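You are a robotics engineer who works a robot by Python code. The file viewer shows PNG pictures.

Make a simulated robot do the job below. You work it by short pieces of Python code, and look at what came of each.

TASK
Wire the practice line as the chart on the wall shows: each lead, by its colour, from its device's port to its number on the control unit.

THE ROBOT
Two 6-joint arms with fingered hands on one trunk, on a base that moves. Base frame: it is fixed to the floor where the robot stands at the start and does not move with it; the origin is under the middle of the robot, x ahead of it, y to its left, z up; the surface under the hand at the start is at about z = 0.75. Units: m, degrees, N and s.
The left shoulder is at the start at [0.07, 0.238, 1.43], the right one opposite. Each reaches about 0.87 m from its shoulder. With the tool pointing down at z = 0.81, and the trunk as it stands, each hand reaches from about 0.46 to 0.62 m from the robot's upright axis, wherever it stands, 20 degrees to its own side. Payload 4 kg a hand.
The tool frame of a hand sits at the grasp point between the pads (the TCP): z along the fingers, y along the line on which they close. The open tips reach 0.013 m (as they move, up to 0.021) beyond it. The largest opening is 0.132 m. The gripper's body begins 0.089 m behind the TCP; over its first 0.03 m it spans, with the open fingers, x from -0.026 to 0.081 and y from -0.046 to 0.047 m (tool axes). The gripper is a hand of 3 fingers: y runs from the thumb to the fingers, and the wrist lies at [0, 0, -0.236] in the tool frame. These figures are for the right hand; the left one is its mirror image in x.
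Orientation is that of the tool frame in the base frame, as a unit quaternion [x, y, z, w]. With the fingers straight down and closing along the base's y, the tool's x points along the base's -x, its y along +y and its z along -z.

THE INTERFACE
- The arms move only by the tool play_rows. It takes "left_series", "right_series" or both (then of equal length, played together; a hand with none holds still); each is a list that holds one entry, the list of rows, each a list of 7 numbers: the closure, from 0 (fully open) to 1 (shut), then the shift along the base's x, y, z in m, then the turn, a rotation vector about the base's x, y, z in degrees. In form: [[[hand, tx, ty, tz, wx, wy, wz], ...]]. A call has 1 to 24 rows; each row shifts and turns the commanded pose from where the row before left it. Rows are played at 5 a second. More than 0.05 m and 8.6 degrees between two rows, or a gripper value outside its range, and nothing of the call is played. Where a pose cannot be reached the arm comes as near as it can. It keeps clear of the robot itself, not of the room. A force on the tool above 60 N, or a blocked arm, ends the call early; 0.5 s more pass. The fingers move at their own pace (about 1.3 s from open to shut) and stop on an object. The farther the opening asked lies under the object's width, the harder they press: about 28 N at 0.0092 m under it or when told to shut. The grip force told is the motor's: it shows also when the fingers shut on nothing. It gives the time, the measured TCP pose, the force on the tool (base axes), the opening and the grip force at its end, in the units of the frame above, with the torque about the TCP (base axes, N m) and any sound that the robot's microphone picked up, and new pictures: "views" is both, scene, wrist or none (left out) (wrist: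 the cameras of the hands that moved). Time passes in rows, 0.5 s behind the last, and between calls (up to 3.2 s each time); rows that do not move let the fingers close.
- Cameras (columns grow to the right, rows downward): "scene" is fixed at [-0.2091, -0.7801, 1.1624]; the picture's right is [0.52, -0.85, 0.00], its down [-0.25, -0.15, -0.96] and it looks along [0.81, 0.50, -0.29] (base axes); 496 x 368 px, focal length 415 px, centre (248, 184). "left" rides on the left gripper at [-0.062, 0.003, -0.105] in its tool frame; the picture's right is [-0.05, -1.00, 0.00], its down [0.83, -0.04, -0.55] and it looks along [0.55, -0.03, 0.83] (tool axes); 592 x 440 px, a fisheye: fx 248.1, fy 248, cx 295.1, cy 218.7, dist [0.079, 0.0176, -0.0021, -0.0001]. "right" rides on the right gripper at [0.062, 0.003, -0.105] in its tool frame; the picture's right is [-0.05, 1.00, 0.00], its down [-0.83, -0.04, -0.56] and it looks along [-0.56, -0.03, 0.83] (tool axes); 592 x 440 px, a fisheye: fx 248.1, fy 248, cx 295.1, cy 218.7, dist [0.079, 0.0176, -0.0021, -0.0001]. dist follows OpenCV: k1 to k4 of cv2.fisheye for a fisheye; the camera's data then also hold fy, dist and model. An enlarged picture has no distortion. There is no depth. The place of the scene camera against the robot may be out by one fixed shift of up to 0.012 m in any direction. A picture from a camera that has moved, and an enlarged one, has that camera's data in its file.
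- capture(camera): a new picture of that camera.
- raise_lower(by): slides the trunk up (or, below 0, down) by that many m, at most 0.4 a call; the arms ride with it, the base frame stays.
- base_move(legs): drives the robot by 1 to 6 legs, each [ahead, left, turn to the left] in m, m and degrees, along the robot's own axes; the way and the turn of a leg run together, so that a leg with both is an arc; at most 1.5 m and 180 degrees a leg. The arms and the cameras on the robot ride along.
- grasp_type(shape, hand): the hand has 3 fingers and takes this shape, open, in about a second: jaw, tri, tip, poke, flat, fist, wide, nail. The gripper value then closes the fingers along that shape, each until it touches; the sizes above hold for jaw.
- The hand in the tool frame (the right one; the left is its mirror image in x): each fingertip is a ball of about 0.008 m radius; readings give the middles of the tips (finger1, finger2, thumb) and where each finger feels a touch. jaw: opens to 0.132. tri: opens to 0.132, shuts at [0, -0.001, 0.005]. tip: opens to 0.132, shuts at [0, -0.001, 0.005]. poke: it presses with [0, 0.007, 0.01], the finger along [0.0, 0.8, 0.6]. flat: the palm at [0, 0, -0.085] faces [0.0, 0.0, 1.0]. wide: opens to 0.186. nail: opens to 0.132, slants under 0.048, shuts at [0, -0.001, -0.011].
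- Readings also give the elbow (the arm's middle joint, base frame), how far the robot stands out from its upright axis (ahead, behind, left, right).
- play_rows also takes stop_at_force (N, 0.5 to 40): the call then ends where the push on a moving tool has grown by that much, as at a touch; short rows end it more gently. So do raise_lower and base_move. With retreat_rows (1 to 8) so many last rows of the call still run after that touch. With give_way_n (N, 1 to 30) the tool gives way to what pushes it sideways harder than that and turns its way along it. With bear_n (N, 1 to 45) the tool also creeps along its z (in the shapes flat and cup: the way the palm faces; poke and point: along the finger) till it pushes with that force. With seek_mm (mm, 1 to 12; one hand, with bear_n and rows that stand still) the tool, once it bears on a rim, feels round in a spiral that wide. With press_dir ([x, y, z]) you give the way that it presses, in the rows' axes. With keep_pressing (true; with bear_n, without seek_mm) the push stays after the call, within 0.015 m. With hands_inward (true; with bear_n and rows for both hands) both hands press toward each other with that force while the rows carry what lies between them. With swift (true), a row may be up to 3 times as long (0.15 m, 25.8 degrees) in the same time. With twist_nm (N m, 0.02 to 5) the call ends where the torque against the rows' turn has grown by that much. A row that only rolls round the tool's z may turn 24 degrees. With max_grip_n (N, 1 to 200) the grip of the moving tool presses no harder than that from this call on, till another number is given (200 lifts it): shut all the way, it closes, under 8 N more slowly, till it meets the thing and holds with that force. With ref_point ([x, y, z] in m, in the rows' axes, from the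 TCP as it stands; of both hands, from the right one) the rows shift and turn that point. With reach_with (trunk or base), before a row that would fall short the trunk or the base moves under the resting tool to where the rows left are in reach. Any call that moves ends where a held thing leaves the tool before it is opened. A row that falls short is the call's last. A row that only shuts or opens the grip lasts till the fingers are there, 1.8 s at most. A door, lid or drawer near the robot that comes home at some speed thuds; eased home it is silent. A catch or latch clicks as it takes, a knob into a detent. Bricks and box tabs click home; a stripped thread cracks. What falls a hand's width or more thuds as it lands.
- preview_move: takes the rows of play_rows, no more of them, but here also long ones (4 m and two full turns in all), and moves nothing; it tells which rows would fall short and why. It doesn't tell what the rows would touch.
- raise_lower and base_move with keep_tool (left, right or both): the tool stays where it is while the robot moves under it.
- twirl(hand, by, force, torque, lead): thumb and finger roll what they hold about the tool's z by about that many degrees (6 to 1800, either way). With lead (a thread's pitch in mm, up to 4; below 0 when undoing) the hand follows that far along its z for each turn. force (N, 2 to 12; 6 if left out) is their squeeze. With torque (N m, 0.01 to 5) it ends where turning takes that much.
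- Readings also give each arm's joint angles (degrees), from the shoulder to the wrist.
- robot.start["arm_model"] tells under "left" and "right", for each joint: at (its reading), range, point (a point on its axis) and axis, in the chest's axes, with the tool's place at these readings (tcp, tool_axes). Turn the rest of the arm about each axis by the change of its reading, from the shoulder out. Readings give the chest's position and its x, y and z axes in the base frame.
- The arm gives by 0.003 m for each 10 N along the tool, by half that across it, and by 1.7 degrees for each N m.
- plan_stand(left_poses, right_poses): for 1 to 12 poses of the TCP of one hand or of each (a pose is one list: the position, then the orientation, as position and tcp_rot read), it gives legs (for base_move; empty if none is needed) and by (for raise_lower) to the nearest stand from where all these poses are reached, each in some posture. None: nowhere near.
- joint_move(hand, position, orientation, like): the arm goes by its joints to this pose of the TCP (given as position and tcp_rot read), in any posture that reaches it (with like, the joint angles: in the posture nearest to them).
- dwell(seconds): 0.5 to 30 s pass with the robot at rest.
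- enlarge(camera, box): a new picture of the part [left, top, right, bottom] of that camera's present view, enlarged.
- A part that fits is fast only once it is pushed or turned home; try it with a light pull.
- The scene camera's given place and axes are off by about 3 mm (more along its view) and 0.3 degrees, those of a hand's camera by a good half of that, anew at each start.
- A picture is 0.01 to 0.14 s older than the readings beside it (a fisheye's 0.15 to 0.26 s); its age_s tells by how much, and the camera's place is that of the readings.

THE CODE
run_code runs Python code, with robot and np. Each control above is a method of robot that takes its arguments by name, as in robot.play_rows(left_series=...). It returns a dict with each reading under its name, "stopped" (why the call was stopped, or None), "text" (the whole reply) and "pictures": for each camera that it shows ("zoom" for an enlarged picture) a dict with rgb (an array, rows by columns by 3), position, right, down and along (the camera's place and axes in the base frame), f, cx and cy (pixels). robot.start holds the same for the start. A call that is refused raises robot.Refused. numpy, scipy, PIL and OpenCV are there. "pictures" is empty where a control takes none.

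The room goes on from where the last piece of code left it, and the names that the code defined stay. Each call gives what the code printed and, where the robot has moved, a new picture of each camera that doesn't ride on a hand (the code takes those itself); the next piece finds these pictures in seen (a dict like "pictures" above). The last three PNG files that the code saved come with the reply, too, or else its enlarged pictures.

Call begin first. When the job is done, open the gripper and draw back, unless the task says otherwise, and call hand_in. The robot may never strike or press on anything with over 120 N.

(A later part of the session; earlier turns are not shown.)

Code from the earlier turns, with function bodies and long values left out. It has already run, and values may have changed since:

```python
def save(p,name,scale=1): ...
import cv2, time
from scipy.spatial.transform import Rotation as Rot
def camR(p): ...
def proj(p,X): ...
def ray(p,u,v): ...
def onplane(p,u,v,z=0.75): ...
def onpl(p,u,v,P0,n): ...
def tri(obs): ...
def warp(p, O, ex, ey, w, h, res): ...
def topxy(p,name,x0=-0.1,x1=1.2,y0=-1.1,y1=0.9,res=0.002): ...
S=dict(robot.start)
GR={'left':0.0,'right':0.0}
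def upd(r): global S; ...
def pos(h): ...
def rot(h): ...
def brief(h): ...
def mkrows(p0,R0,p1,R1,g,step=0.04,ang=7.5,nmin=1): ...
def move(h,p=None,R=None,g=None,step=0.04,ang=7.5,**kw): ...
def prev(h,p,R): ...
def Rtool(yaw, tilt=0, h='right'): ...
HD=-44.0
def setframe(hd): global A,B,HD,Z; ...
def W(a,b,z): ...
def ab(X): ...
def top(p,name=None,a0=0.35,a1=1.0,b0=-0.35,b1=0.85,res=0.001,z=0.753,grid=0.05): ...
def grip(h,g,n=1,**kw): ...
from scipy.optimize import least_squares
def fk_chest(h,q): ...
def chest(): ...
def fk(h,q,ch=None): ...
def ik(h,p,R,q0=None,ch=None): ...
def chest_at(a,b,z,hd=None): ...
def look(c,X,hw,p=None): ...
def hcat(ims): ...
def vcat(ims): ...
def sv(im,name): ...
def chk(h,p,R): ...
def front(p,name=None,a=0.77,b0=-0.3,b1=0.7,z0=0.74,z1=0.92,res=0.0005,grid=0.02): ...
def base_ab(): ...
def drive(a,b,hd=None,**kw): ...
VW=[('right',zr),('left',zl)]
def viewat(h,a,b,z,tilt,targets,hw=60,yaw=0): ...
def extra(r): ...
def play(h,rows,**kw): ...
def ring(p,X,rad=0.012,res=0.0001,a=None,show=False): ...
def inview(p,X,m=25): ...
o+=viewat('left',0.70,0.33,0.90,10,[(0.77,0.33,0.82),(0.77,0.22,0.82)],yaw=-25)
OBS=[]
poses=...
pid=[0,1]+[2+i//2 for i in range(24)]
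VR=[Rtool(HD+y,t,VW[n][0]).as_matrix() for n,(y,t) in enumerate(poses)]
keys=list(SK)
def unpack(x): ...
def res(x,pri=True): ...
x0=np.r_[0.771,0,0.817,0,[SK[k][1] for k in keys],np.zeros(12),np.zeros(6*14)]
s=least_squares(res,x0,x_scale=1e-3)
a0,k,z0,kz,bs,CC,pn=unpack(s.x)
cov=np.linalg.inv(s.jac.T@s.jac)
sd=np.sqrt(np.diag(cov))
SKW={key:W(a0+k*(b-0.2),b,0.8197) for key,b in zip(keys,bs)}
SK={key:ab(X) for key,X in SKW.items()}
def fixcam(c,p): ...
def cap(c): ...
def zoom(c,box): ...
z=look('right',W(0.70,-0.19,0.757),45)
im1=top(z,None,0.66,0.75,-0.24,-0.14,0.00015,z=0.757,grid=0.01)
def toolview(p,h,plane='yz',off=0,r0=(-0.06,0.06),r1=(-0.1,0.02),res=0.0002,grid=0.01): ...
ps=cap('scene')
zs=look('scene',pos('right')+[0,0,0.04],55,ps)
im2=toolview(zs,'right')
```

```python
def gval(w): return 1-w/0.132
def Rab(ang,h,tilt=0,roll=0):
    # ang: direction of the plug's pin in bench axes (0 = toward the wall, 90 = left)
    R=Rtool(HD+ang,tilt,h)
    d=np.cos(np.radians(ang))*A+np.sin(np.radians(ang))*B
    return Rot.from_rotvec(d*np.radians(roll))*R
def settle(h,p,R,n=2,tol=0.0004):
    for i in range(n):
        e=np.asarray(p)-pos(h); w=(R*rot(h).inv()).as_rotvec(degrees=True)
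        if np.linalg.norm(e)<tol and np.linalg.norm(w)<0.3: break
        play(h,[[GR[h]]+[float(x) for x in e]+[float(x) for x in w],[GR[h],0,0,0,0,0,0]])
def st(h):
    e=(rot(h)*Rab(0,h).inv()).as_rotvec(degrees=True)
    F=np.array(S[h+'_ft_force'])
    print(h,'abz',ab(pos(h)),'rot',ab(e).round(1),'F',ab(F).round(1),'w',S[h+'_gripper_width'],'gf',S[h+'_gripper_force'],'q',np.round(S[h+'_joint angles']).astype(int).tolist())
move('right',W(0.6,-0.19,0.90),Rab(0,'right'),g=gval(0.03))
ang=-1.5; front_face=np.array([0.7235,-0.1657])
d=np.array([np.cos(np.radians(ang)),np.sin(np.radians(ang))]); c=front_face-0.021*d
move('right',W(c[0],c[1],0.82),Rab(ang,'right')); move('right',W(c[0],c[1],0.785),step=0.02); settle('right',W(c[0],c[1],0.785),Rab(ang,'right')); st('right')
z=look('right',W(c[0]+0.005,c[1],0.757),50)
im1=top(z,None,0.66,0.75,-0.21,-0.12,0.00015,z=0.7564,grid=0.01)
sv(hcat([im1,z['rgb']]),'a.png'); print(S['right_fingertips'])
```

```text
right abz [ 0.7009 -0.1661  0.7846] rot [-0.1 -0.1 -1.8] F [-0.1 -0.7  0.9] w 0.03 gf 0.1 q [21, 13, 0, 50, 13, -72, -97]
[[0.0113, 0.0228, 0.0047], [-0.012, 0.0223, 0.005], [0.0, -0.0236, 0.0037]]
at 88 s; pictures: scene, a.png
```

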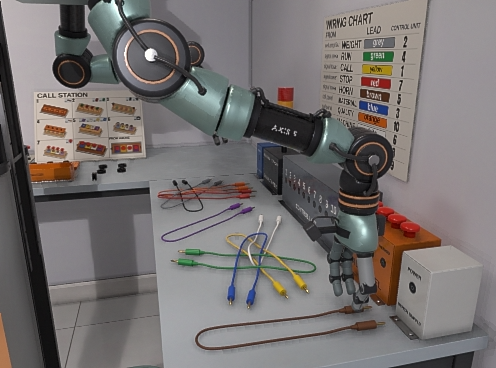

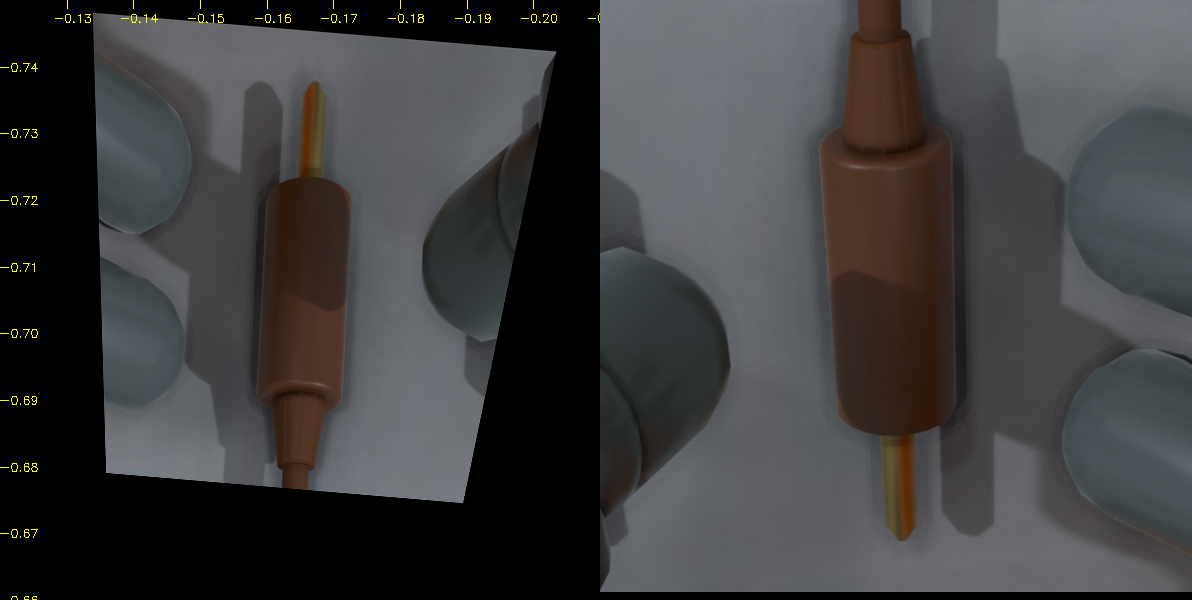

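```python
from scipy.optimize import minimize
from scipy.ndimage import map_coordinates
DIM=dict(r=0.0064,L=0.030,rp=0.002,Lp=0.018,Lc=0.003,r1=0.004,r2=0.0028,Lr=0.010)
def outline(cam,P0,d,D=None):
    D=D or DIM
    v=cam-(P0-0.015*d); v=v-d*(v@d); e1=v/np.linalg.norm(v); e2=np.cross(d,e1)
    X=[];T=[];Wt=[]
    def seg(s0,r0,s1,r1,n,w):
        for sg in(-1,1):
            a_=P0+s0*d+sg*r0*e2; b_=P0+s1*d+sg*r1*e2
            for t in (np.arange(n)+.5)/n: X.append(a_+(b_-a_)*t); T.append((b_-a_)/np.linalg.norm(b_-a_)); Wt.append(w)
    seg(-D['L']+.001,D['r'],-0.001,D['r'],14,1)
    seg(0.005,D['rp'],D['Lp']-D['Lc'],D['rp'],7,1)
    seg(D['Lp']-D['Lc'],D['rp'],D['Lp'],0.0006,3,1.5)
    seg(-D['L']-0.002,D['r1']-0.0002,-D['L']-D['Lr'],D['r2'],4,0.7)
    fr=(cam-P0)@d>0
    for ph in np.radians(np.linspace(-65,65,10)):
        rad=np.cos(ph)*e1+np.sin(ph)*e2; tg=-np.sin(ph)*e1+np.cos(ph)*e2
        X.append(P0+D['r']*rad); T.append(tg); Wt.append(1.0)
        if fr: X.append(P0-D['L']*d+D['r']*rad); T.append(tg); Wt.append(0.7)
        else:
            X.append(P0-D['L']*d-D['r']*rad); T.append(tg); Wt.append(0.5)
    return np.array(X),np.array(T),np.array(Wt)
def prep(p,X,sig):
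    mpp=np.linalg.norm(X-p['position'])/p['f']
    s=max(0.7,sig/mpp); im=np.sqrt(p['rgb'].astype(np.float32)+4)
    return cv2.GaussianBlur(im,(0,0),s),s
def escore(p,pre,P0,d,D=None):
    im,s=pre; X,T,Wt=outline(p['position'],P0,d,D)
    u=proj(p,X); t=proj(p,X+T*1e-4)-u; t/=np.linalg.norm(t,axis=1)[:,None]+1e-12; n=np.c_[-t[:,1],t[:,0]]
    a_=(u+n*s).astype(np.float64); b_=(u-n*s)
    df=np.stack([map_coordinates(im[...,c],[a_[:,1],a_[:,0]],order=1,mode='nearest')-map_coordinates(im[...,c],[b_[:,1],b_[:,0]],order=1,mode='nearest') for c in range(3)],1)
    lum=df.mean(1); ch=df-lum[:,None]
    m=np.sqrt(lum**2+3*(ch**2).sum(1))
    return float((Wt*np.log1p(m/0.5)).sum()/Wt.sum())
def dvec(ang,el=0):
    a_,e=np.radians(ang),np.radians(el); return np.cos(e)*(np.cos(a_)*A+np.sin(a_)*B)+np.sin(e)*Z
def draw(p,P0,d,col=(0,255,255)):
    im=p['rgb'].copy(); X,T,Wt=outline(p['position'],P0,d)
    for u in proj(p,X): cv2.circle(im,(int(round(u[0]*16)),int(round(u[1]*16))),20,col,-1,cv2.LINE_AA,4)
    return im
ZP=0.7564
def fit_table(p,a,b,ang,z=None,rng=0.004,drng=6):
    z=ZP if z is None else z
    X=W(a,b,z); pre=prep(p,X,0.0008); best=[]
    f=lambda x,pre: -escore(p,pre,W(x[0]/1000,x[1]/1000,z),dvec(x[2]))
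    dd=dvec(ang); ee=np.cross(Z,dd)
    for da in np.arange(-rng,rng+1e-6,0.002):
        for db in np.arange(-rng,rng+1e-6,0.001):
            for dg in np.arange(-drng,drng+.1,3):
                Y=ab(X+da*dd+db*ee); x=[Y[0]*1000,Y[1]*1000,ang+dg]; best.append((f(x,pre),x))
    best.sort(key=lambda t:t[0]); pre2=prep(p,X,0.0003); out=[]
    for _,x in best[:5]:
        for pr_ in (pre,pre2):
            r=minimize(f,x,args=(pr_,),method='Nelder-Mead',options=dict(initial_simplex=np.array(x)+np.vstack([np.zeros(3),np.diag([.7,.5,1.5])]),xatol=.02,fatol=1e-4)); x=r.x
        out.append((r.fun,x))
    sc,x=min(out,key=lambda t:t[0])
    return x[0]/1000,x[1]/1000,x[2],-sc
t0=time.time(); a_,b_,an,sc=fit_table(z,0.7195,-0.166,-3); print(a_,b_,an,sc,time.time()-t0)
pre=prep(z,W(a_,b_,ZP),0.0002); ks=['r','L','rp','Lp','r1','r2']
def f(x):
    D=dict(DIM); D.update({k_:v/1000 for k_,v in zip(ks,x[3:])}); return -escore(z,pre,W(x[0]/1000,x[1]/1000,ZP),dvec(x[2]),D)
x=np.r_[a_*1000,b_*1000,an,[DIM[k_]*1000 for k_ in ks]]
r=minimize(f,x,method='Nelder-Mead',options=dict(initial_simplex=x+np.vstack([np.zeros(9),np.eye(9)*.3]),maxiter=3000)); print(r.x,r.fun)
sv(draw(z,W(a_,b_,ZP),dvec(an)),'a.png')
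```

```text
0.7195231142177744 -0.16630238415611007 -2.973051571474773 1.520008371180371 0.9637365341186523
[ 719.517  -166.3093   -2.9777    6.328    29.3067    1.6892   18.4183    4.0483    2.7305] -1.4718671048778063
at 88 s; pictures: a.png
```

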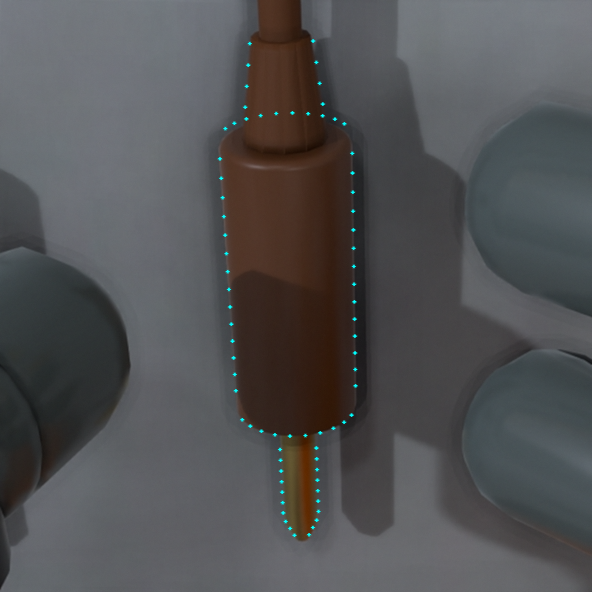

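```python
DIM.update(r=0.00635,L=0.0295,rp=0.00175,Lp=0.0183)
P0=W(a_,b_,ZP); d=dvec(an); e=np.cross(Z,d)
G=P0-0.021*d+0.0004*e; G[2]=0.772
Rg=Rab(an,'right')
move('right',G,Rg,g=gval(0.026),step=0.01); settle('right',G,Rg); st('right')
r=play('right',[[GR['right'],0,0,-0.001,0,0,0]]*14,stop_at_force=2.0); st('right'); print(r['text'])
upd(robot.dwell(seconds=0.5)); st('right')
zs=look('scene',P0,30); z=look('right',P0-0.012*d,55)
sv(hcat([zs['rgb'],z['rgb']]),'a.png')
```

```text
right abz [ 0.6993 -0.1641  0.772 ] rot [-0.   0.1 -2.7] F [-0.2  0.4  0.4] w 0.0262 gf 0.0 q [22, 12, 0, 46, 12, -69, -96]
  >> stopped in row 10 (right hand): the force on the tool changed by as much as was asked; the commanded pose now lies on the row's line, as far along as the tool got
STOPPED stopped in row 10 (right hand): the force on the tool changed by as much as was asked; the commanded pose now lies on the row's line, as far along as the tool got
right abz [ 0.7009 -0.1645  0.7637] rot [-0.1 -0.  -2.7] F [-0.1 -0.6 -0.1] w 0.0262 gf 0.0 q [23, 12, 0, 43, 12, -67, -97]
time: 92.5
left_position: [0.779, -0.0593, 0.9311]
left_tcp_rot: [0.919, -0.37, 0.123, 0.048]
left_ft_force: [0.5, -0.7, 0.3]
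left_torque: [0.03, -0.01, -0.02]
left_gripper_width: 0.132
left_gripper_force: 0.0
left_shape: jaw
left_fingertips: [[-0.0113, 0.0745, 0.0051], [0.0114, 0.0739, 0.0056], [0.0002, -0.075, 0.0035]]
left_joint angles: [-15.1, 20.0, 0.0, 117.5, 17.0, -85.7, -80.7]
left_elbow: [0.5345, 0.2339, 1.1324]
right_position: [0.3863, -0.6075, 0.7637]
right_tcp_rot: [0.399, 0.917, -0.001, 0.0]
right_ft_force: [-0.5, -0.3, -0.1]
right_torque: [0.02, 0.0, -0.03]
right_gripper_width: 0.0262
right_gripper_force: 0.0
right_shape: jaw
right_fingertips: [[0.0121, 0.0214, 0.0051], [-0.012, 0.0211, 0.0044], [-0.0009, -0.0224, 0.0042]]
right_joint angles: [23.3, 12.2, 0.0, 42.8, 12.2, -67.0, -96.8]
right_elbow: [0.2251, -0.3767, 1.1536]
right joints allow a turn about the tool's z of: [270.0, -70.0]
trunk travel left (down, up): [-0.874, 0.066]
robot x, y, heading: [0.2804, -0.0048, -44.2]
stands out: [0.541, 0.265, 0.412, 0.424]
chest position: [0.2813, -0.0054, 1.4278]
chest axes: [[0.7176, -0.6965, -0.0019], [0.6965, 0.7176, 0.0], [0.0013, -0.0013, 1.0]]
stopped in row 10 (right hand): the force on the tool changed by as much as was asked; the commanded pose now lies on the row's line, as far along as the tool got
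right abz [ 0.7007 -0.1645  0.7637] rot [-0.   0.1 -2.7] F [-0.2 -0.6  0.7] w 0.0262 gf 0.1 q [23, 12, 0, 43, 12, -67, -97]
at 93 s; pictures: scene, a.png
```

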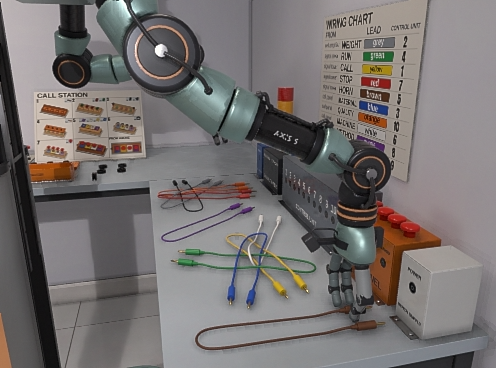

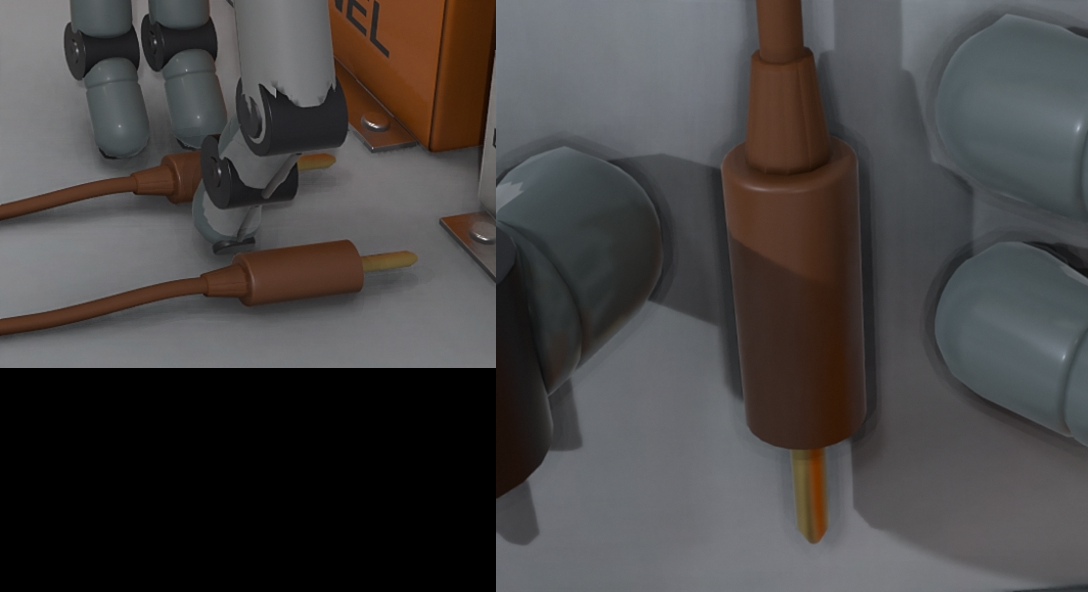

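```python
play('right',[[GR['right'],*( -0.002*A),0,0,0]]); st('right')
grip('right',1.0,1,max_grip_n=6); st('right'); print(S['right_fingertips'])
z1=look('right',P0-0.012*d,55)
grip('right',1.0,2,max_grip_n=15); st('right'); print(S['right_fingertips'])
r=play('right',[[1,0,0,0.005,0,0,0]]*6); st('right'); print(r['text'])
zs=look('scene',pos('right'),30); z=look('right',pos('right')+0.01*d-0.006*Z,55)
sv(hcat([zs['rgb'],z1['rgb'],z['rgb']]),'a.png')
```

```text
right abz [ 0.6979 -0.1643  0.7635] rot [-0.   0.1 -2.7] F [ 0.5 -0.8  0.5] w 0.0262 gf 0.0 q [23, 12, 0, 44, 12, -67, -97]
right abz [ 0.6982 -0.1639  0.764 ] rot [-0.1 -0.  -2.7] F [0.4 1.6 3.9] w 0.0058 gf 5.0 q [23, 12, 0, 44, 12, -67, -97]
[[0.012, 0.0106, 0.0062], [-0.0118, 0.0122, 0.0061], [-0.0004, -0.0144, 0.0049]]
right abz [ 0.698  -0.1646  0.7636] rot [-0.1 -0.  -2.7] F [0.4 0.7 3.1] w 0.0062 gf 5.1 q [23, 12, 0, 43, 12, -67, -97]
[[0.012, 0.0103, 0.0043], [-0.0127, 0.012, 0.0055], [0.0001, -0.0118, 0.0039]]
right abz [ 0.6974 -0.1633  0.7942] rot [-0.1 -0.  -2.7] F [-0.5  0.4  0.2] w 0.0053 gf 5.2 q [19, 13, 0, 55, 13, -74, -95]
time: 97.0
left_position: [0.7779, -0.0579, 0.9317]
left_tcp_rot: [0.92, -0.37, 0.124, 0.047]
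left_ft_force: [-0.2, 0.2, -0.1]
left_torque: [0.01, -0.04, -0.01]
left_gripper_width: 0.132
left_gripper_force: 0.0
left_shape: jaw
left_fingertips: [[-0.0113, 0.0745, 0.0051], [0.0114, 0.0739, 0.0056], [0.0002, -0.075, 0.0035]]
left_joint angles: [-15.2, 20.0, 0.0, 117.5, 17.0, -85.7, -80.6]
left_elbow: [0.5345, 0.2339, 1.1324]
right_position: [0.3847, -0.6042, 0.7942]
right_tcp_rot: [0.399, 0.917, -0.001, 0.0]
right_ft_force: [-0.1, 0.6, 0.2]
right_torque: [0.01, 0.03, 0.0]
right_gripper_width: 0.0053
right_gripper_force: 5.2
right_shape: jaw
right_fingertips: [[0.012, 0.0103, 0.0043], [-0.0127, 0.012, 0.0055], [0.0001, -0.0118, 0.0039]]
right_touch: [[0.011, 0.0041, 0.0069], [-0.0109, 0.0058, 0.0077], [0.0001, -0.0054, 0.0073]]
right_joint angles: [19.1, 13.2, 0.0, 54.6, 12.9, -74.5, -94.9]
right_elbow: [0.2077, -0.3651, 1.1409]
right joints allow a turn about the tool's z of: [260.0, -70.0]
trunk travel left (down, up): [-0.874, 0.066]
robot x, y, heading: [0.2804, -0.0048, -44.2]
stands out: [0.536, 0.265, 0.412, 0.416]
chest position: [0.2805, -0.0043, 1.4276]
chest axes: [[0.7176, -0.6965, -0.0017], [0.6965, 0.7176, 0.0], [0.0012, -0.0012, 1.0]]
at 97 s; pictures: scene, a.png
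```

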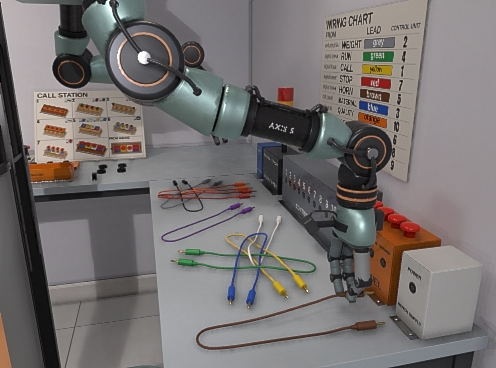

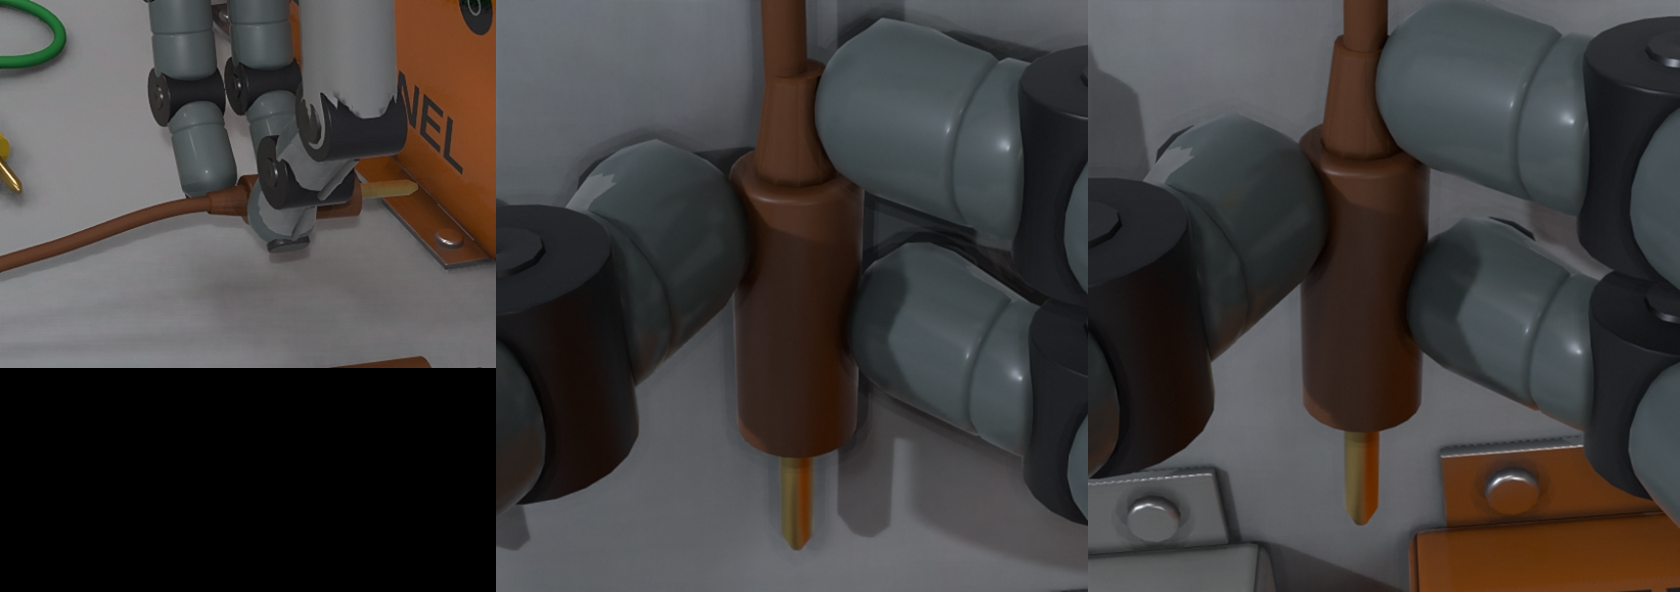

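```python
def fit_free(ps_,P0,d,rng=0.002,fixz=None,verbose=False):
    # 5-dof fit over one or more pictures
    e=np.cross(Z,d); e/=np.linalg.norm(e); u=np.cross(d,e)
    def pose(x):
        dd=d+np.radians(x[3])*e+np.radians(x[4])*u; dd/=np.linalg.norm(dd)
        return P0+(x[0]*d+x[1]*e+x[2]*u)/1000,dd
    def f(x,pres):
        P,dd=pose(x); s=-np.mean([escore(p,pre,P,dd) for p,pre in zip(ps_,pres)])
        if fixz is not None: s+=fixz[0]*(x[2]-0.012*1000*np.radians(x[4]))**2+fixz[1]*x[4]**2
        return s
    pre1=[prep(p,P0,0.0007) for p in ps_]; pre2=[prep(p,P0,0.00025) for p in ps_]
    rs=np.random.RandomState(0); c=[np.zeros(5)]+[rs.uniform(-1,1,5)*[rng*1000,rng*1000,rng*500,4,3] for i in range(150)]
    c.sort(key=lambda x:f(x,pre1)); out=[]
    for x in c[:4]:
        for pr_ in(pre1,pre2,pre2):
            r=minimize(f,x,args=(pr_,),method='Nelder-Mead',options=dict(initial_simplex=x+np.vstack([np.zeros(5),np.diag([.6,.4,.6,1.2,1.5])]),xatol=.02,fatol=1e-4)); x=r.x
        out.append((r.fun,x))
    sc,x=min(out,key=lambda t:t[0])
    if verbose: print([ (round(o[0],3),o[1].round(2).tolist()) for o in out])
    return (*pose(x),-sc)
def intool(h,P,d): 
    Ri=rot(h).inv(); return Ri.apply(P-pos(h)),Ri.apply(d)
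def fromtool(h,Pt,dt): return pos(h)+rot(h).apply(Pt),rot(h).apply(dt)
P,dd=fromtool('right',[-0.021,0,0.0072],[-1,0,0])
P,dd,sc=fit_free([z],P,dd,verbose=True); print(intool('right',P,dd),sc)
r=grip('right',0.97,1,max_grip_n=20); st('right')
r=grip('right',1.0,3,max_grip_n=20); st('right'); print(S['right_fingertips'],S.get('right_touch'))
z2=look('right',pos('right')+0.01*d-0.006*Z,55)
P2,dd2,sc=fit_free([z2],P,dd,verbose=True); print(intool('right',P2,dd2),sc)
sv(hcat([draw(z,P,dd),draw(z2,P2,dd2)]),'a.png')
```

```text
[(np.float64(-1.482), [8.68, -3.32, -8.58, -2.84, 2.96]), (np.float64(-1.482), [8.67, -3.31, -8.57, -2.84, 2.97]), (np.float64(-1.482), [8.68, -3.32, -8.58, -2.84, 2.97]), (np.float64(-1.482), [8.68, -3.32, -8.58, -2.84, 2.99])]
(array([-0.0297, -0.0033,  0.0158]), array([-0.9974, -0.0495, -0.0516])) 1.4820749609101584
right abz [ 0.6975 -0.1635  0.794 ] rot [-0.   0.1 -2.7] F [0.9 0.9 0.2] w 0.0053 gf 5.0 q [19, 13, 0, 54, 13, -74, -95]
right abz [ 0.6976 -0.1635  0.794 ] rot [-0.   0.1 -2.7] F [-0.6  0.5  0.7] w 0.0053 gf 4.8 q [19, 13, 0, 54, 13, -74, -95]
[[0.012, 0.0103, 0.0043], [-0.0127, 0.012, 0.0055], [0.0001, -0.0118, 0.0039]] [[0.0111, 0.0038, 0.007], [-0.0118, 0.0057, 0.0079], [-0.0001, -0.0048, 0.0065]]
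[(np.float64(-1.441), [0.56, 0.0, -0.08, 0.07, 0.11]), (np.float64(-1.441), [0.56, 0.0, -0.07, 0.07, 0.1]), (np.float64(-1.441), [0.56, 0.0, -0.08, 0.07, 0.11]), (np.float64(-1.441), [0.56, 0.0, -0.08, 0.07, 0.11])]
(array([-0.0301, -0.0031,  0.0156]), array([-0.9973, -0.0482, -0.0562])) 1.4411457217241217
at 98 s; pictures: scene, a.png
```

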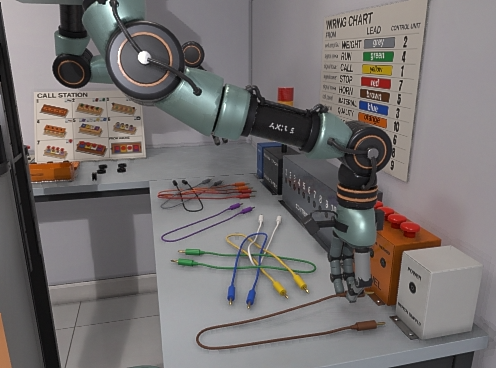

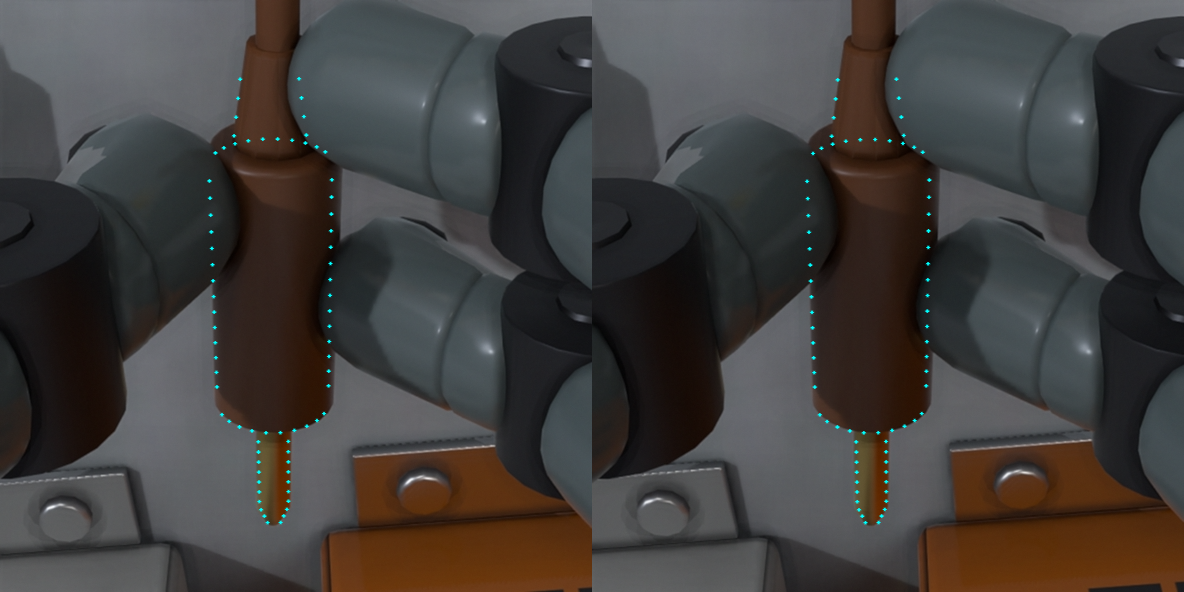

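```python
r=play('right',[[1,0,0,-0.005,0,0,0]]*4,max_grip_n=200); st('right'); print(S['right_fingertips'],S.get('right_touch'))
upd(robot.dwell(seconds=1.5)); st('right'); print(S['right_fingertips'],S.get('right_touch'))
z2=look('right',pos('right')+0.01*d-0.006*Z,55); zs=look('scene',pos('right'),30)
sv(hcat([z2['rgb'],zs['rgb']]),'a.png')
```

```text
right abz [ 0.6988 -0.1626  0.7734] rot [-0.   0.1 -2.7] F [-0.2  0.4 -0.8] w 0.0053 gf 4.9 q [22, 12, 0, 47, 12, -69, -96]
[[0.012, 0.0103, 0.0043], [-0.0127, 0.012, 0.0055], [0.0001, -0.0118, 0.0039]] [[0.0106, 0.0034, 0.0072], [-0.0111, 0.0064, 0.0081], [-0.0007, -0.0053, 0.0067]]
right abz [ 0.6986 -0.1627  0.7734] rot [-0.   0.1 -2.7] F [-0.3  0.7  0.1] w 0.0053 gf 4.2 q [22, 12, 0, 47, 12, -70, -96]
[[0.012, 0.0103, 0.0043], [-0.0127, 0.012, 0.0055], [0.0001, -0.0118, 0.0039]] [[0.0113, 0.0042, 0.0075], [-0.0112, 0.0063, 0.008], [-0.0001, -0.0051, 0.0075]]
at 101 s; pictures: scene, a.png
```

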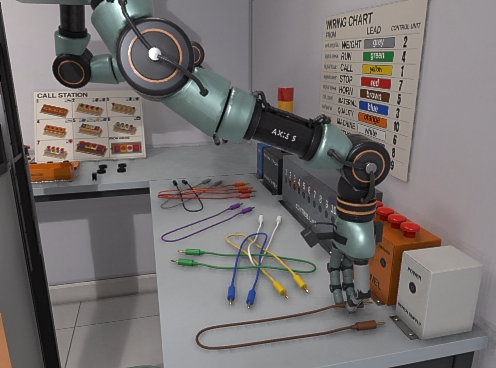

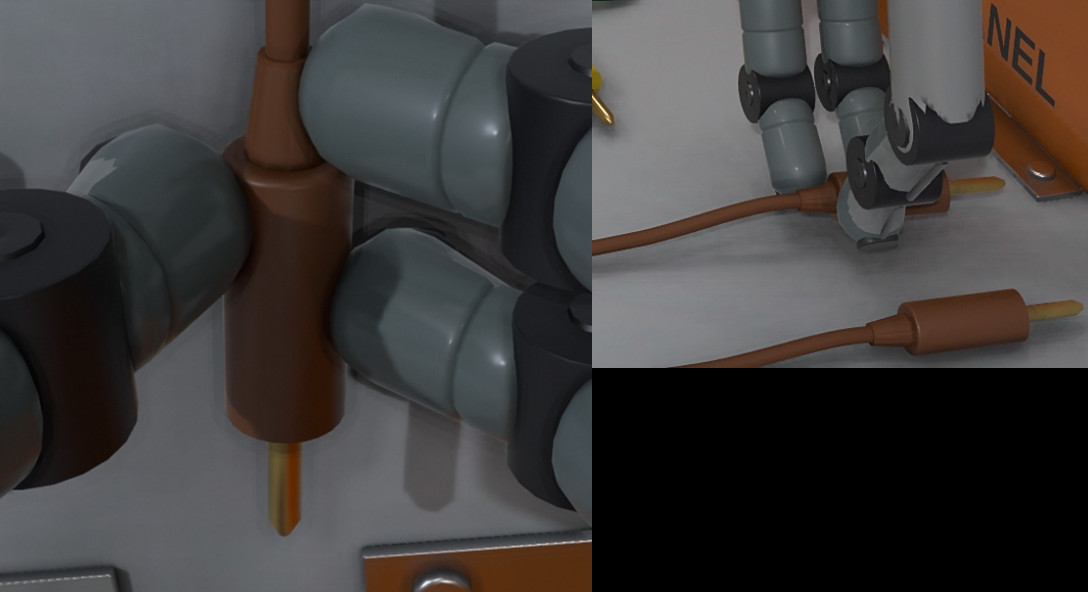

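```python
def plugview(h,hw=55):
    return look(h,fromtool(h,[-0.012 if h=='right' else 0.012,0,0.007],[1,0,0])[0],hw)
chk('right',W(0.60,-0.19,1.0),Rab(0,'right',20)); chk('right',W(0.62,-0.17,1.2),Rab(0,'right',50)); chk('right',W(0.62,-0.17,1.38),Rab(0,'right',75))
move('right',W(0.68,-0.17,0.85),Rab(0,'right',0),step=0.015)
move('right',W(0.60,-0.19,1.0),Rab(0,'right',20),step=0.015); st('right')
s1=cap('scene'); v1=plugview('right')
move('right',W(0.62,-0.17,1.2),Rab(0,'right',50),step=0.015); st('right')
s2=cap('scene'); v2=plugview('right')
sv(hcat([s1['rgb'],s2['rgb']]),'a.png'); sv(hcat([v1['rgb'],v2['rgb']]),'b.png')
```

```text
right [-24.  60.   0. 124.  42. -68. -59.] 0.0
right [-14.  90.   0. 144.  39. -69. -21.] 54.3
right [ 30.  90.   0. 144.  67. -84. -32.] 89.2
right abz [ 0.5992 -0.1911  0.9996] rot [ -0.2 -19.9  -0.3] F [0.3 0.4 0.4] w 0.0052 gf 4.7 q [-24, 59, 0, 124, 41, -68, -58]
  >> right hand out of reach, approached as far as the arm can: row 3 (row 3: the arm can't take that pose from this posture; short by 0.008 m and 1.0 degrees)
right abz [ 0.6043 -0.1846  1.0341] rot [  0.2 -25.4   0.3] F [-0.1  0.4  0.2] w 0.0052 gf 5.1 q [-38, 88, 0, 130, 38, -48, -30]
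at 108 s; pictures: scene, a.png, b.png
```

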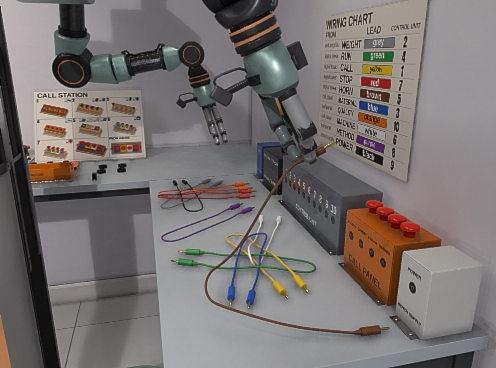

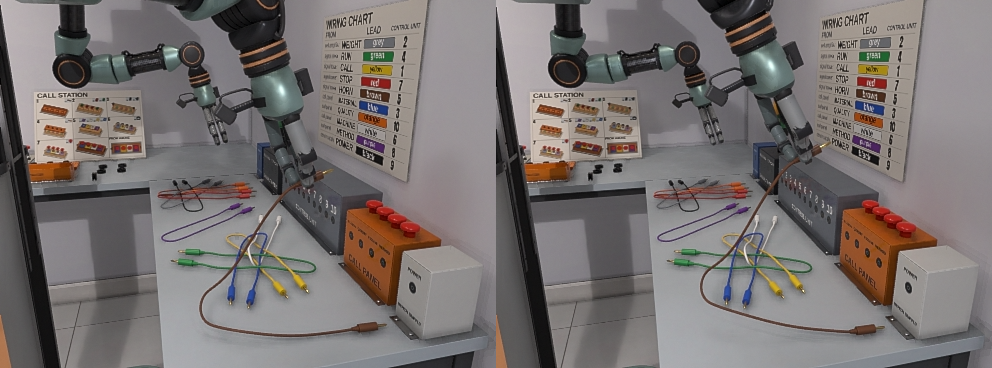

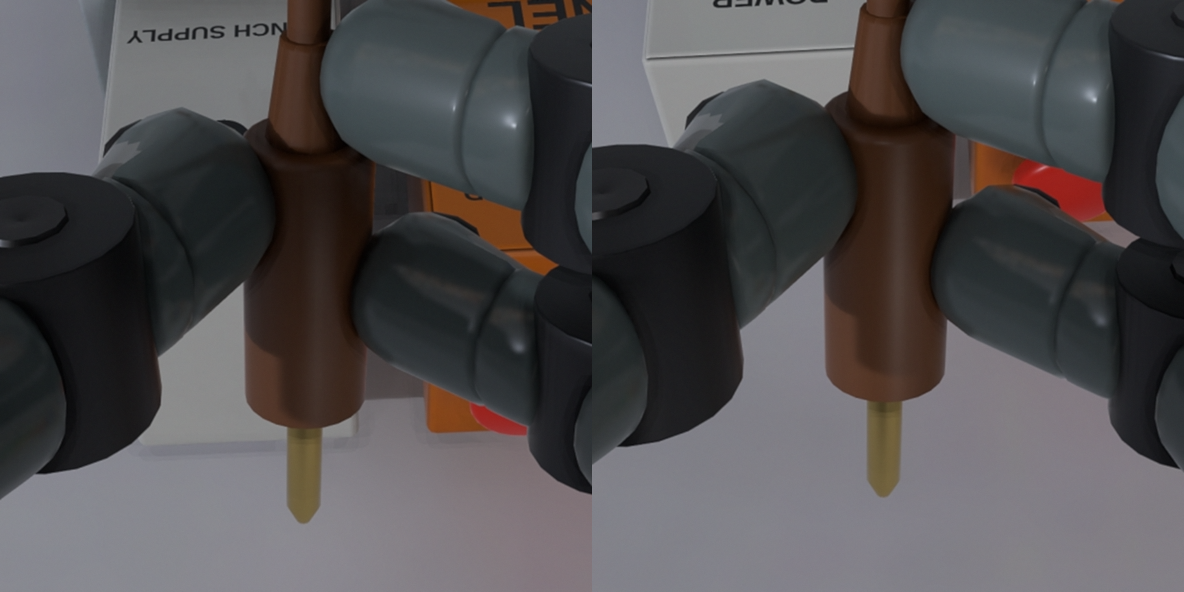

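```python
move('right',W(0.60,-0.19,1.0),Rab(0,'right',20),step=0.015)
move('right',W(0.67,-0.175,0.85),Rab(0,'right',0),step=0.015)
move('right',W(0.69,-0.172,0.775),Rab(0,'right',0),step=0.015)
r=play('right',[[GR['right'],0,0,-0.001,0,0,0]]*14,stop_at_force=2.0); st('right')
grip('right',gval(0.026),2); move('right',pos('right')+0.08*Z,step=0.02)
upd(robot.grasp_type(shape='nail',hand='right')); GR['right']=0
grip('right',gval(0.026),2)
move('right',W(0.69,-0.172,0.785),step=0.02); st('right'); print(S['right_fingertips'])
z=look('right',W(0.70,-0.172,ZP),50)
a_,b_,an,sc=fit_table(z,0.711,-0.172,-3,rng=0.006); print(a_,b_,an,sc)
sv(draw(z,W(a_,b_,ZP),dvec(an)),'a.png')
```

```text
>> stopped in row 12 (right hand): the force on the tool changed by as much as was asked; the commanded pose now lies on the row's line, as far along as the tool got
STOPPED stopped in row 12 (right hand): the force on the tool changed by as much as was asked; the commanded pose now lies on the row's line, as far along as the tool got
right abz [ 0.6867 -0.1719  0.7651] rot [-0.1  0.3 -0.2] F [0.5 0.3 0.3] w 0.0051 gf 4.9 q [20, 13, 0, 47, 13, -68, -99]
right abz [ 0.6909 -0.1676  0.7841] rot [ 0.2  0.1 -0.2] F [ 0.1 -0.1  0.2] w 0.026 gf 0.0 q [19, 14, 0, 53, 14, -73, -98]
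[[0.0116, 0.0211, -0.0109], [-0.0121, 0.0208, -0.0111], [0.0, -0.022, -0.0128]]
0.7098474557350805 -0.17433514781111945 -7.7483451182814145 1.5545775888529323
at 128 s; pictures: scene, a.png
```

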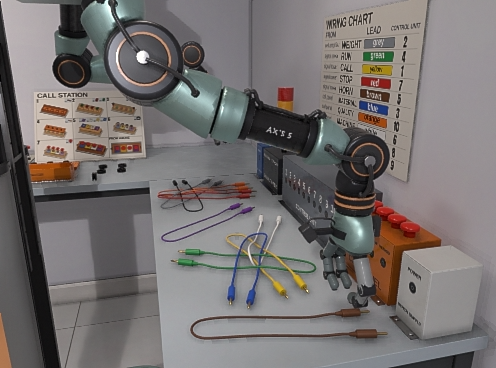

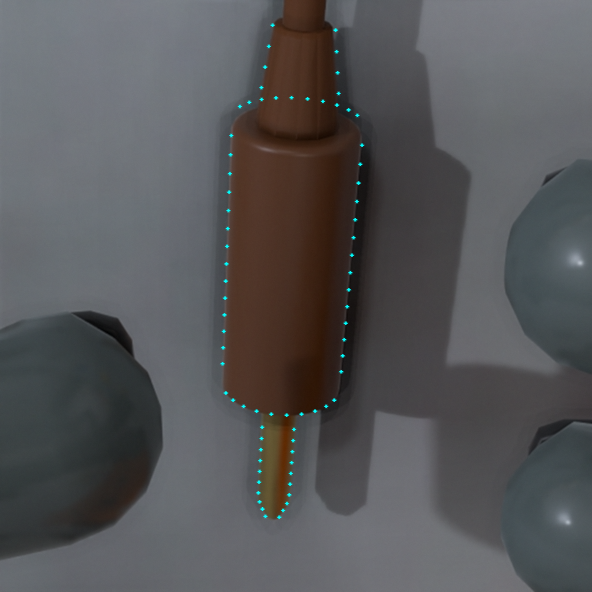

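```python
P0=W(a_,b_,ZP); d=dvec(an); e=np.cross(Z,d)
G=P0-0.021*d+0.0004*e; G[2]=0.760
Rg=Rab(an,'right')
move('right',G,Rg,step=0.01); settle('right',G,Rg); st('right')
r=play('right',[[GR['right'],0,0,-0.001,0,0,0]]*18,stop_at_force=2.0); st('right')
grip('right',1.0,1,max_grip_n=5,bear_n=3); st('right'); print(S['right_fingertips'],S.get('right_touch'))
r=play('right',[[1,0,0,0.005,0,0,0]]*4,max_grip_n=25); st('right'); print(S['right_fingertips'],S.get('right_touch'))
upd(robot.dwell(seconds=1)); st('right'); print(S['right_fingertips'],S.get('right_touch'))
z2=look('right',pos('right')+0.005*d+0.006*Z,70); zs=look('scene',pos('right'),30)
sv(hcat([z2['rgb'],zs['rgb']]),'a.png')
```

```text
right abz [ 0.6888 -0.1711  0.7595] rot [-0.1  0.2 -8. ] F [ 0.3  0.4 -0.6] w 0.026 gf 0.0 q [21, 13, 0, 45, 13, -67, -92]
  >> stopped in row 14 (right hand): the force on the tool changed by as much as was asked; the commanded pose now lies on the row's line, as far along as the tool got
STOPPED stopped in row 14 (right hand): the force on the tool changed by as much as was asked; the commanded pose now lies on the row's line, as far along as the tool got
right abz [ 0.6874 -0.1699  0.7463] rot [-0.1  0.2 -8. ] F [ 1.1 -0.2  0.9] w 0.0261 gf 0.1 q [23, 12, 0, 39, 13, -63, -93]
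right abz [ 0.6877 -0.1706  0.7471] rot [-0.   0.1 -8. ] F [-0.7 -0.4  3.3] w 0.0069 gf 5.3 q [24, 12, 0, 38, 13, -63, -93]
[[0.012, 0.0088, -0.0113], [-0.0121, 0.0095, -0.0114], [0.0005, -0.0144, -0.0126]] [[0.0113, 0.0016, -0.0102], [-0.0105, 0.0058, -0.008], [0.0001, -0.0092, -0.0091]]
right abz [ 0.6878 -0.1718  0.7643] rot [-0.1  0.2 -8. ] F [-0.9  0.9 -1. ] w 0.0038 gf 24.5 q [20, 13, 0, 47, 13, -68, -92]
[[0.0115, 0.0075, -0.0109], [-0.0116, 0.0102, -0.0102], [0.0003, -0.0122, -0.013]] [[0.011, 0.0022, -0.0084], [-0.0105, 0.0045, -0.008], [-0.0016, -0.0067, -0.0098]]
right abz [ 0.688  -0.1721  0.7643] rot [-0.1  0.2 -8. ] F [-0.8 -0.1 -0.5] w 0.0037 gf 24.7 q [20, 13, 0, 47, 13, -68, -92]
[[0.0115, 0.0075, -0.0109], [-0.0116, 0.0102, -0.0102], [0.0003, -0.0122, -0.013]] [[0.0107, 0.0038, -0.0089], [-0.0113, 0.0041, -0.0076], [-0.001, -0.0068, -0.0099]]
at 138 s; pictures: scene, a.png
```

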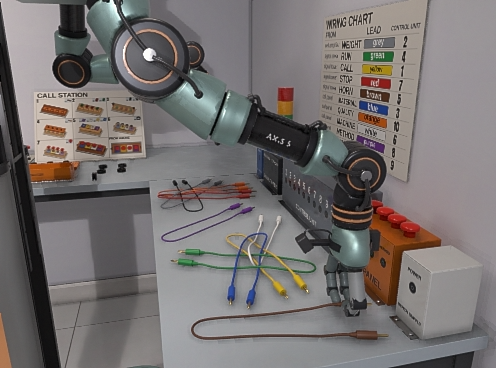

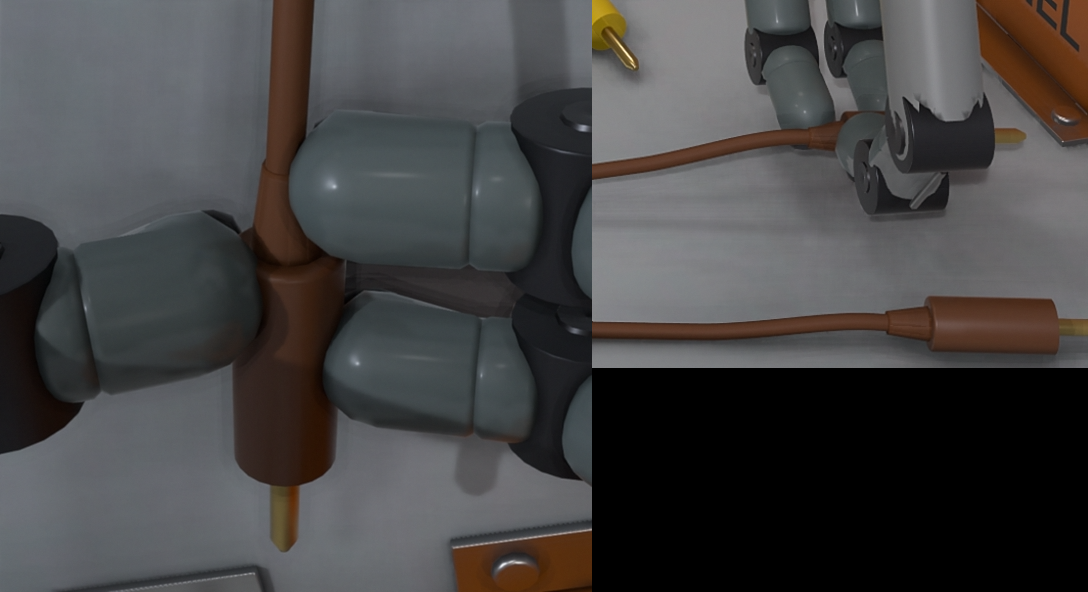

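```python
r=play('right',[[1,0,0,-0.002,0,0,0]]*12,stop_at_force=2.0); st('right')
grip('right',gval(0.024),2); move('right',pos('right')+0.10*Z,step=0.02)
upd(robot.grasp_type(shape='jaw',hand='right')); GR['right']=0
drive(0.10,0.28,keep_tool='right'); st('left')
move('right',W(0.62,0.06,0.87),Rab(0,'right',-15)); st('right')
z=look('right',W(0.60,0.07,0.755),95)
sv(top(z,None,0.52,0.68,-0.04,0.20,0.0002,z=0.757,grid=0.02),'a.png')
```

```text
>> stopped in row 10 (right hand): the force on the tool changed by as much as was asked; the commanded pose now lies on the row's line, as far along as the tool got
STOPPED stopped in row 10 (right hand): the force on the tool changed by as much as was asked; the commanded pose now lies on the row's line, as far along as the tool got
right abz [ 0.687  -0.17    0.7479] rot [-0.   0.1 -8. ] F [ 0.6 -0.   0.8] w 0.0037 gf 24.8 q [23, 12, 0, 39, 13, -64, -93]
base [  0.1233   0.2582 -43.8   ] None
left abz [0.5197 0.5677 0.9315] rot [  0.2 -15.1   0.5] F [0.5 0.6 0.5] w 0.132 gf 0.1 q [-15, 20, 0, 118, 17, -86, -81]
right abz [0.6181 0.0612 0.8737] rot [ 0.1 15.   0. ] F [-0.5 -0.1  0. ] w 0.1318 gf 0.0 q [27, -4, 0, 59, -3, -101, -88]
at 148 s; pictures: scene, a.png
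```

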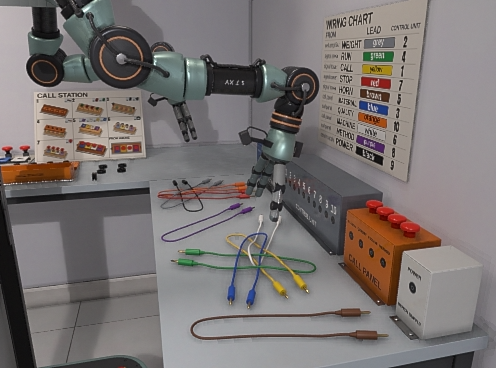

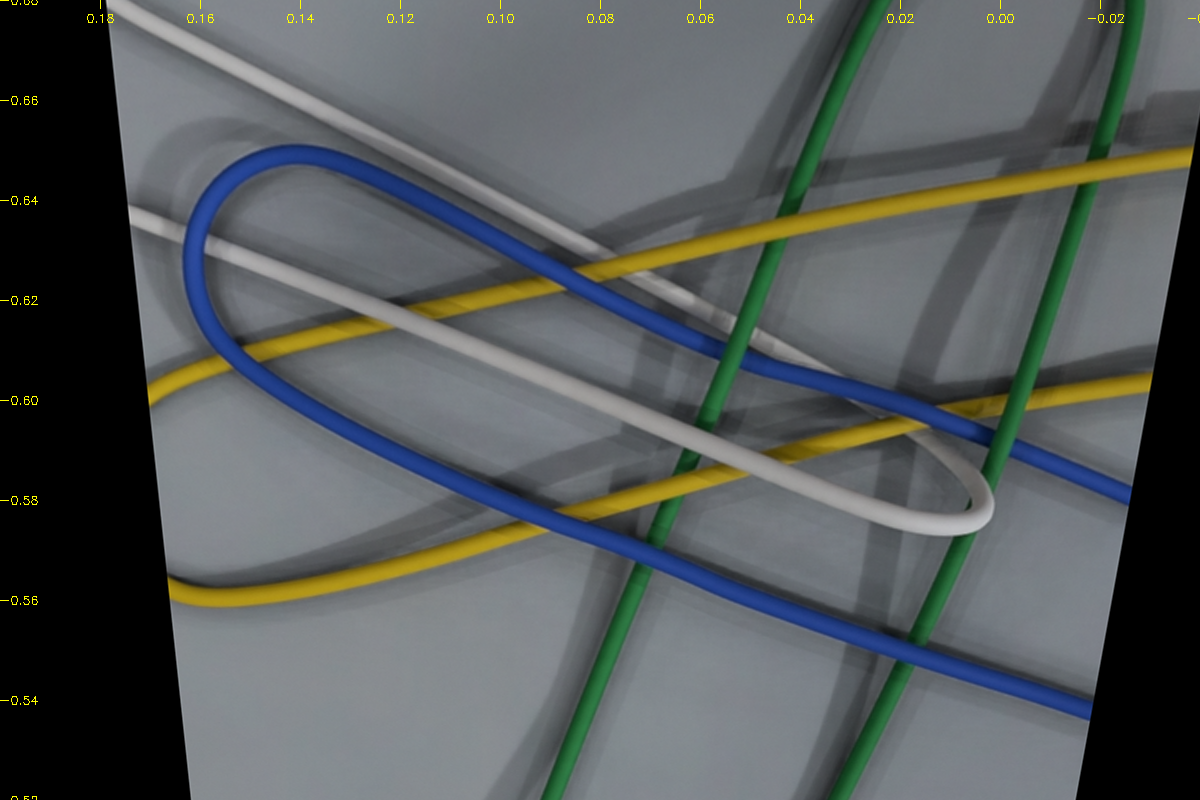

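```python
qn={'right':np.array([5,15,0,90,15,-80,-90.]),'left':np.array([5,15,0,90,15,-80,-90.])}
ch=chest_at(0,0,1.49)
for da in [0.45,0.55,0.65]:
  for db in [-0.15,-0.3,-0.45]:
    for tilt in [0,40,70]:
        q=qn['right']; zmax=None; qq=None
        for zz in np.arange(0.9,1.5,0.05):
            q,e=ik('right',W(da,db,zz),Rab(0,'right',tilt*min(1,(zz-0.85)/0.35)),q,ch)
            if e<2: zmax=zz; qq=q
            elif zmax: break
        print(da,db,tilt,None if zmax is None else round(zmax,2),None if qq is None else qq.round(0))
```

```text
0.45 -0.15 0 1.05 [   9.  -18.    0.  103.  -19. -112.  -94.]
0.45 -0.15 40 1.0 [ -6. -21.   0. 109. -19. -85. -96.]
0.45 -0.15 70 1.0 [ -16.  -23.    0.  113.  -17.  -67. -100.]
0.45 -0.3 0 1.05 [   9.   13.    0.  104.   14. -113.  -86.]
0.45 -0.3 40 1.2 [-11.  45.   0. 142.  27. -83. -56.]
0.45 -0.3 70 1.2 [-37.  41.   0. 140. -17. -39. -36.]
0.45 -0.45 0 1.15 [  14.   48.    0.  101.   50. -112.  -81.]
0.45 -0.45 40 1.1 [-34.  90.   0. 115.  50. -37. -44.]
0.45 -0.45 70 1.05 [-33.  66.   0. 111.  31. -32. -51.]
0.55 -0.15 0 1.1 [  30.  -13.    0.   84.  -12. -114.  -88.]
0.55 -0.15 40 1.1 [  8. -20.   0. 108. -19. -87. -96.]
0.55 -0.15 70 1.1 [  -7.  -23.    0.  115.  -14.  -56. -101.]
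0.55 -0.3 0 1.1 [  30.   10.    0.   85.    9. -115.  -91.]
0.55 -0.3 40 1.35 [  32.   25.    0.  127.   27. -115.  -74.]
0.55 -0.3 70 1.45 [ 24.  41.   0. 141.  28. -87. -59.]
0.55 -0.45 0 1.15 [  36.   30.    0.   76.   26. -114.  -98.]
0.55 -0.45 40 1.45 [  43.   60.    0.  109.   63. -102.  -73.]
0.55 -0.45 70 1.2 [-30.  76.   0. 114. -24. -23.   8.]
0.65 -0.15 0 1.2 [  57.   -9.    0.   55.   -6. -112.  -84.]
0.65 -0.15 40 1.4 [  50.  -18.    0.  102.  -19. -111.  -94.]
0.65 -0.15 70 1.25 [   8.  -22.    0.  112.  -14.  -50. -101.]
0.65 -0.3 0 1.2 [  56.    7.    0.   56.    4. -113.  -94.]
0.65 -0.3 40 1.4 [  50.   13.    0.  103.   14. -113.  -87.]
0.65 -0.3 70 1.45 [ 35.  20.   0. 120.  16. -84. -80.]
0.65 -0.45 0 1.4 [  94.   20.    0.   18.   -2. -113. -110.]
0.65 -0.45 40 1.45 [  59.   36.    0.   88.   36. -107.  -91.]
0.65 -0.45 70 1.45 [ 27.  59.   0. 108.  48. -58. -72.]
at 148 s; pictures: none, as the robot has not moved
```

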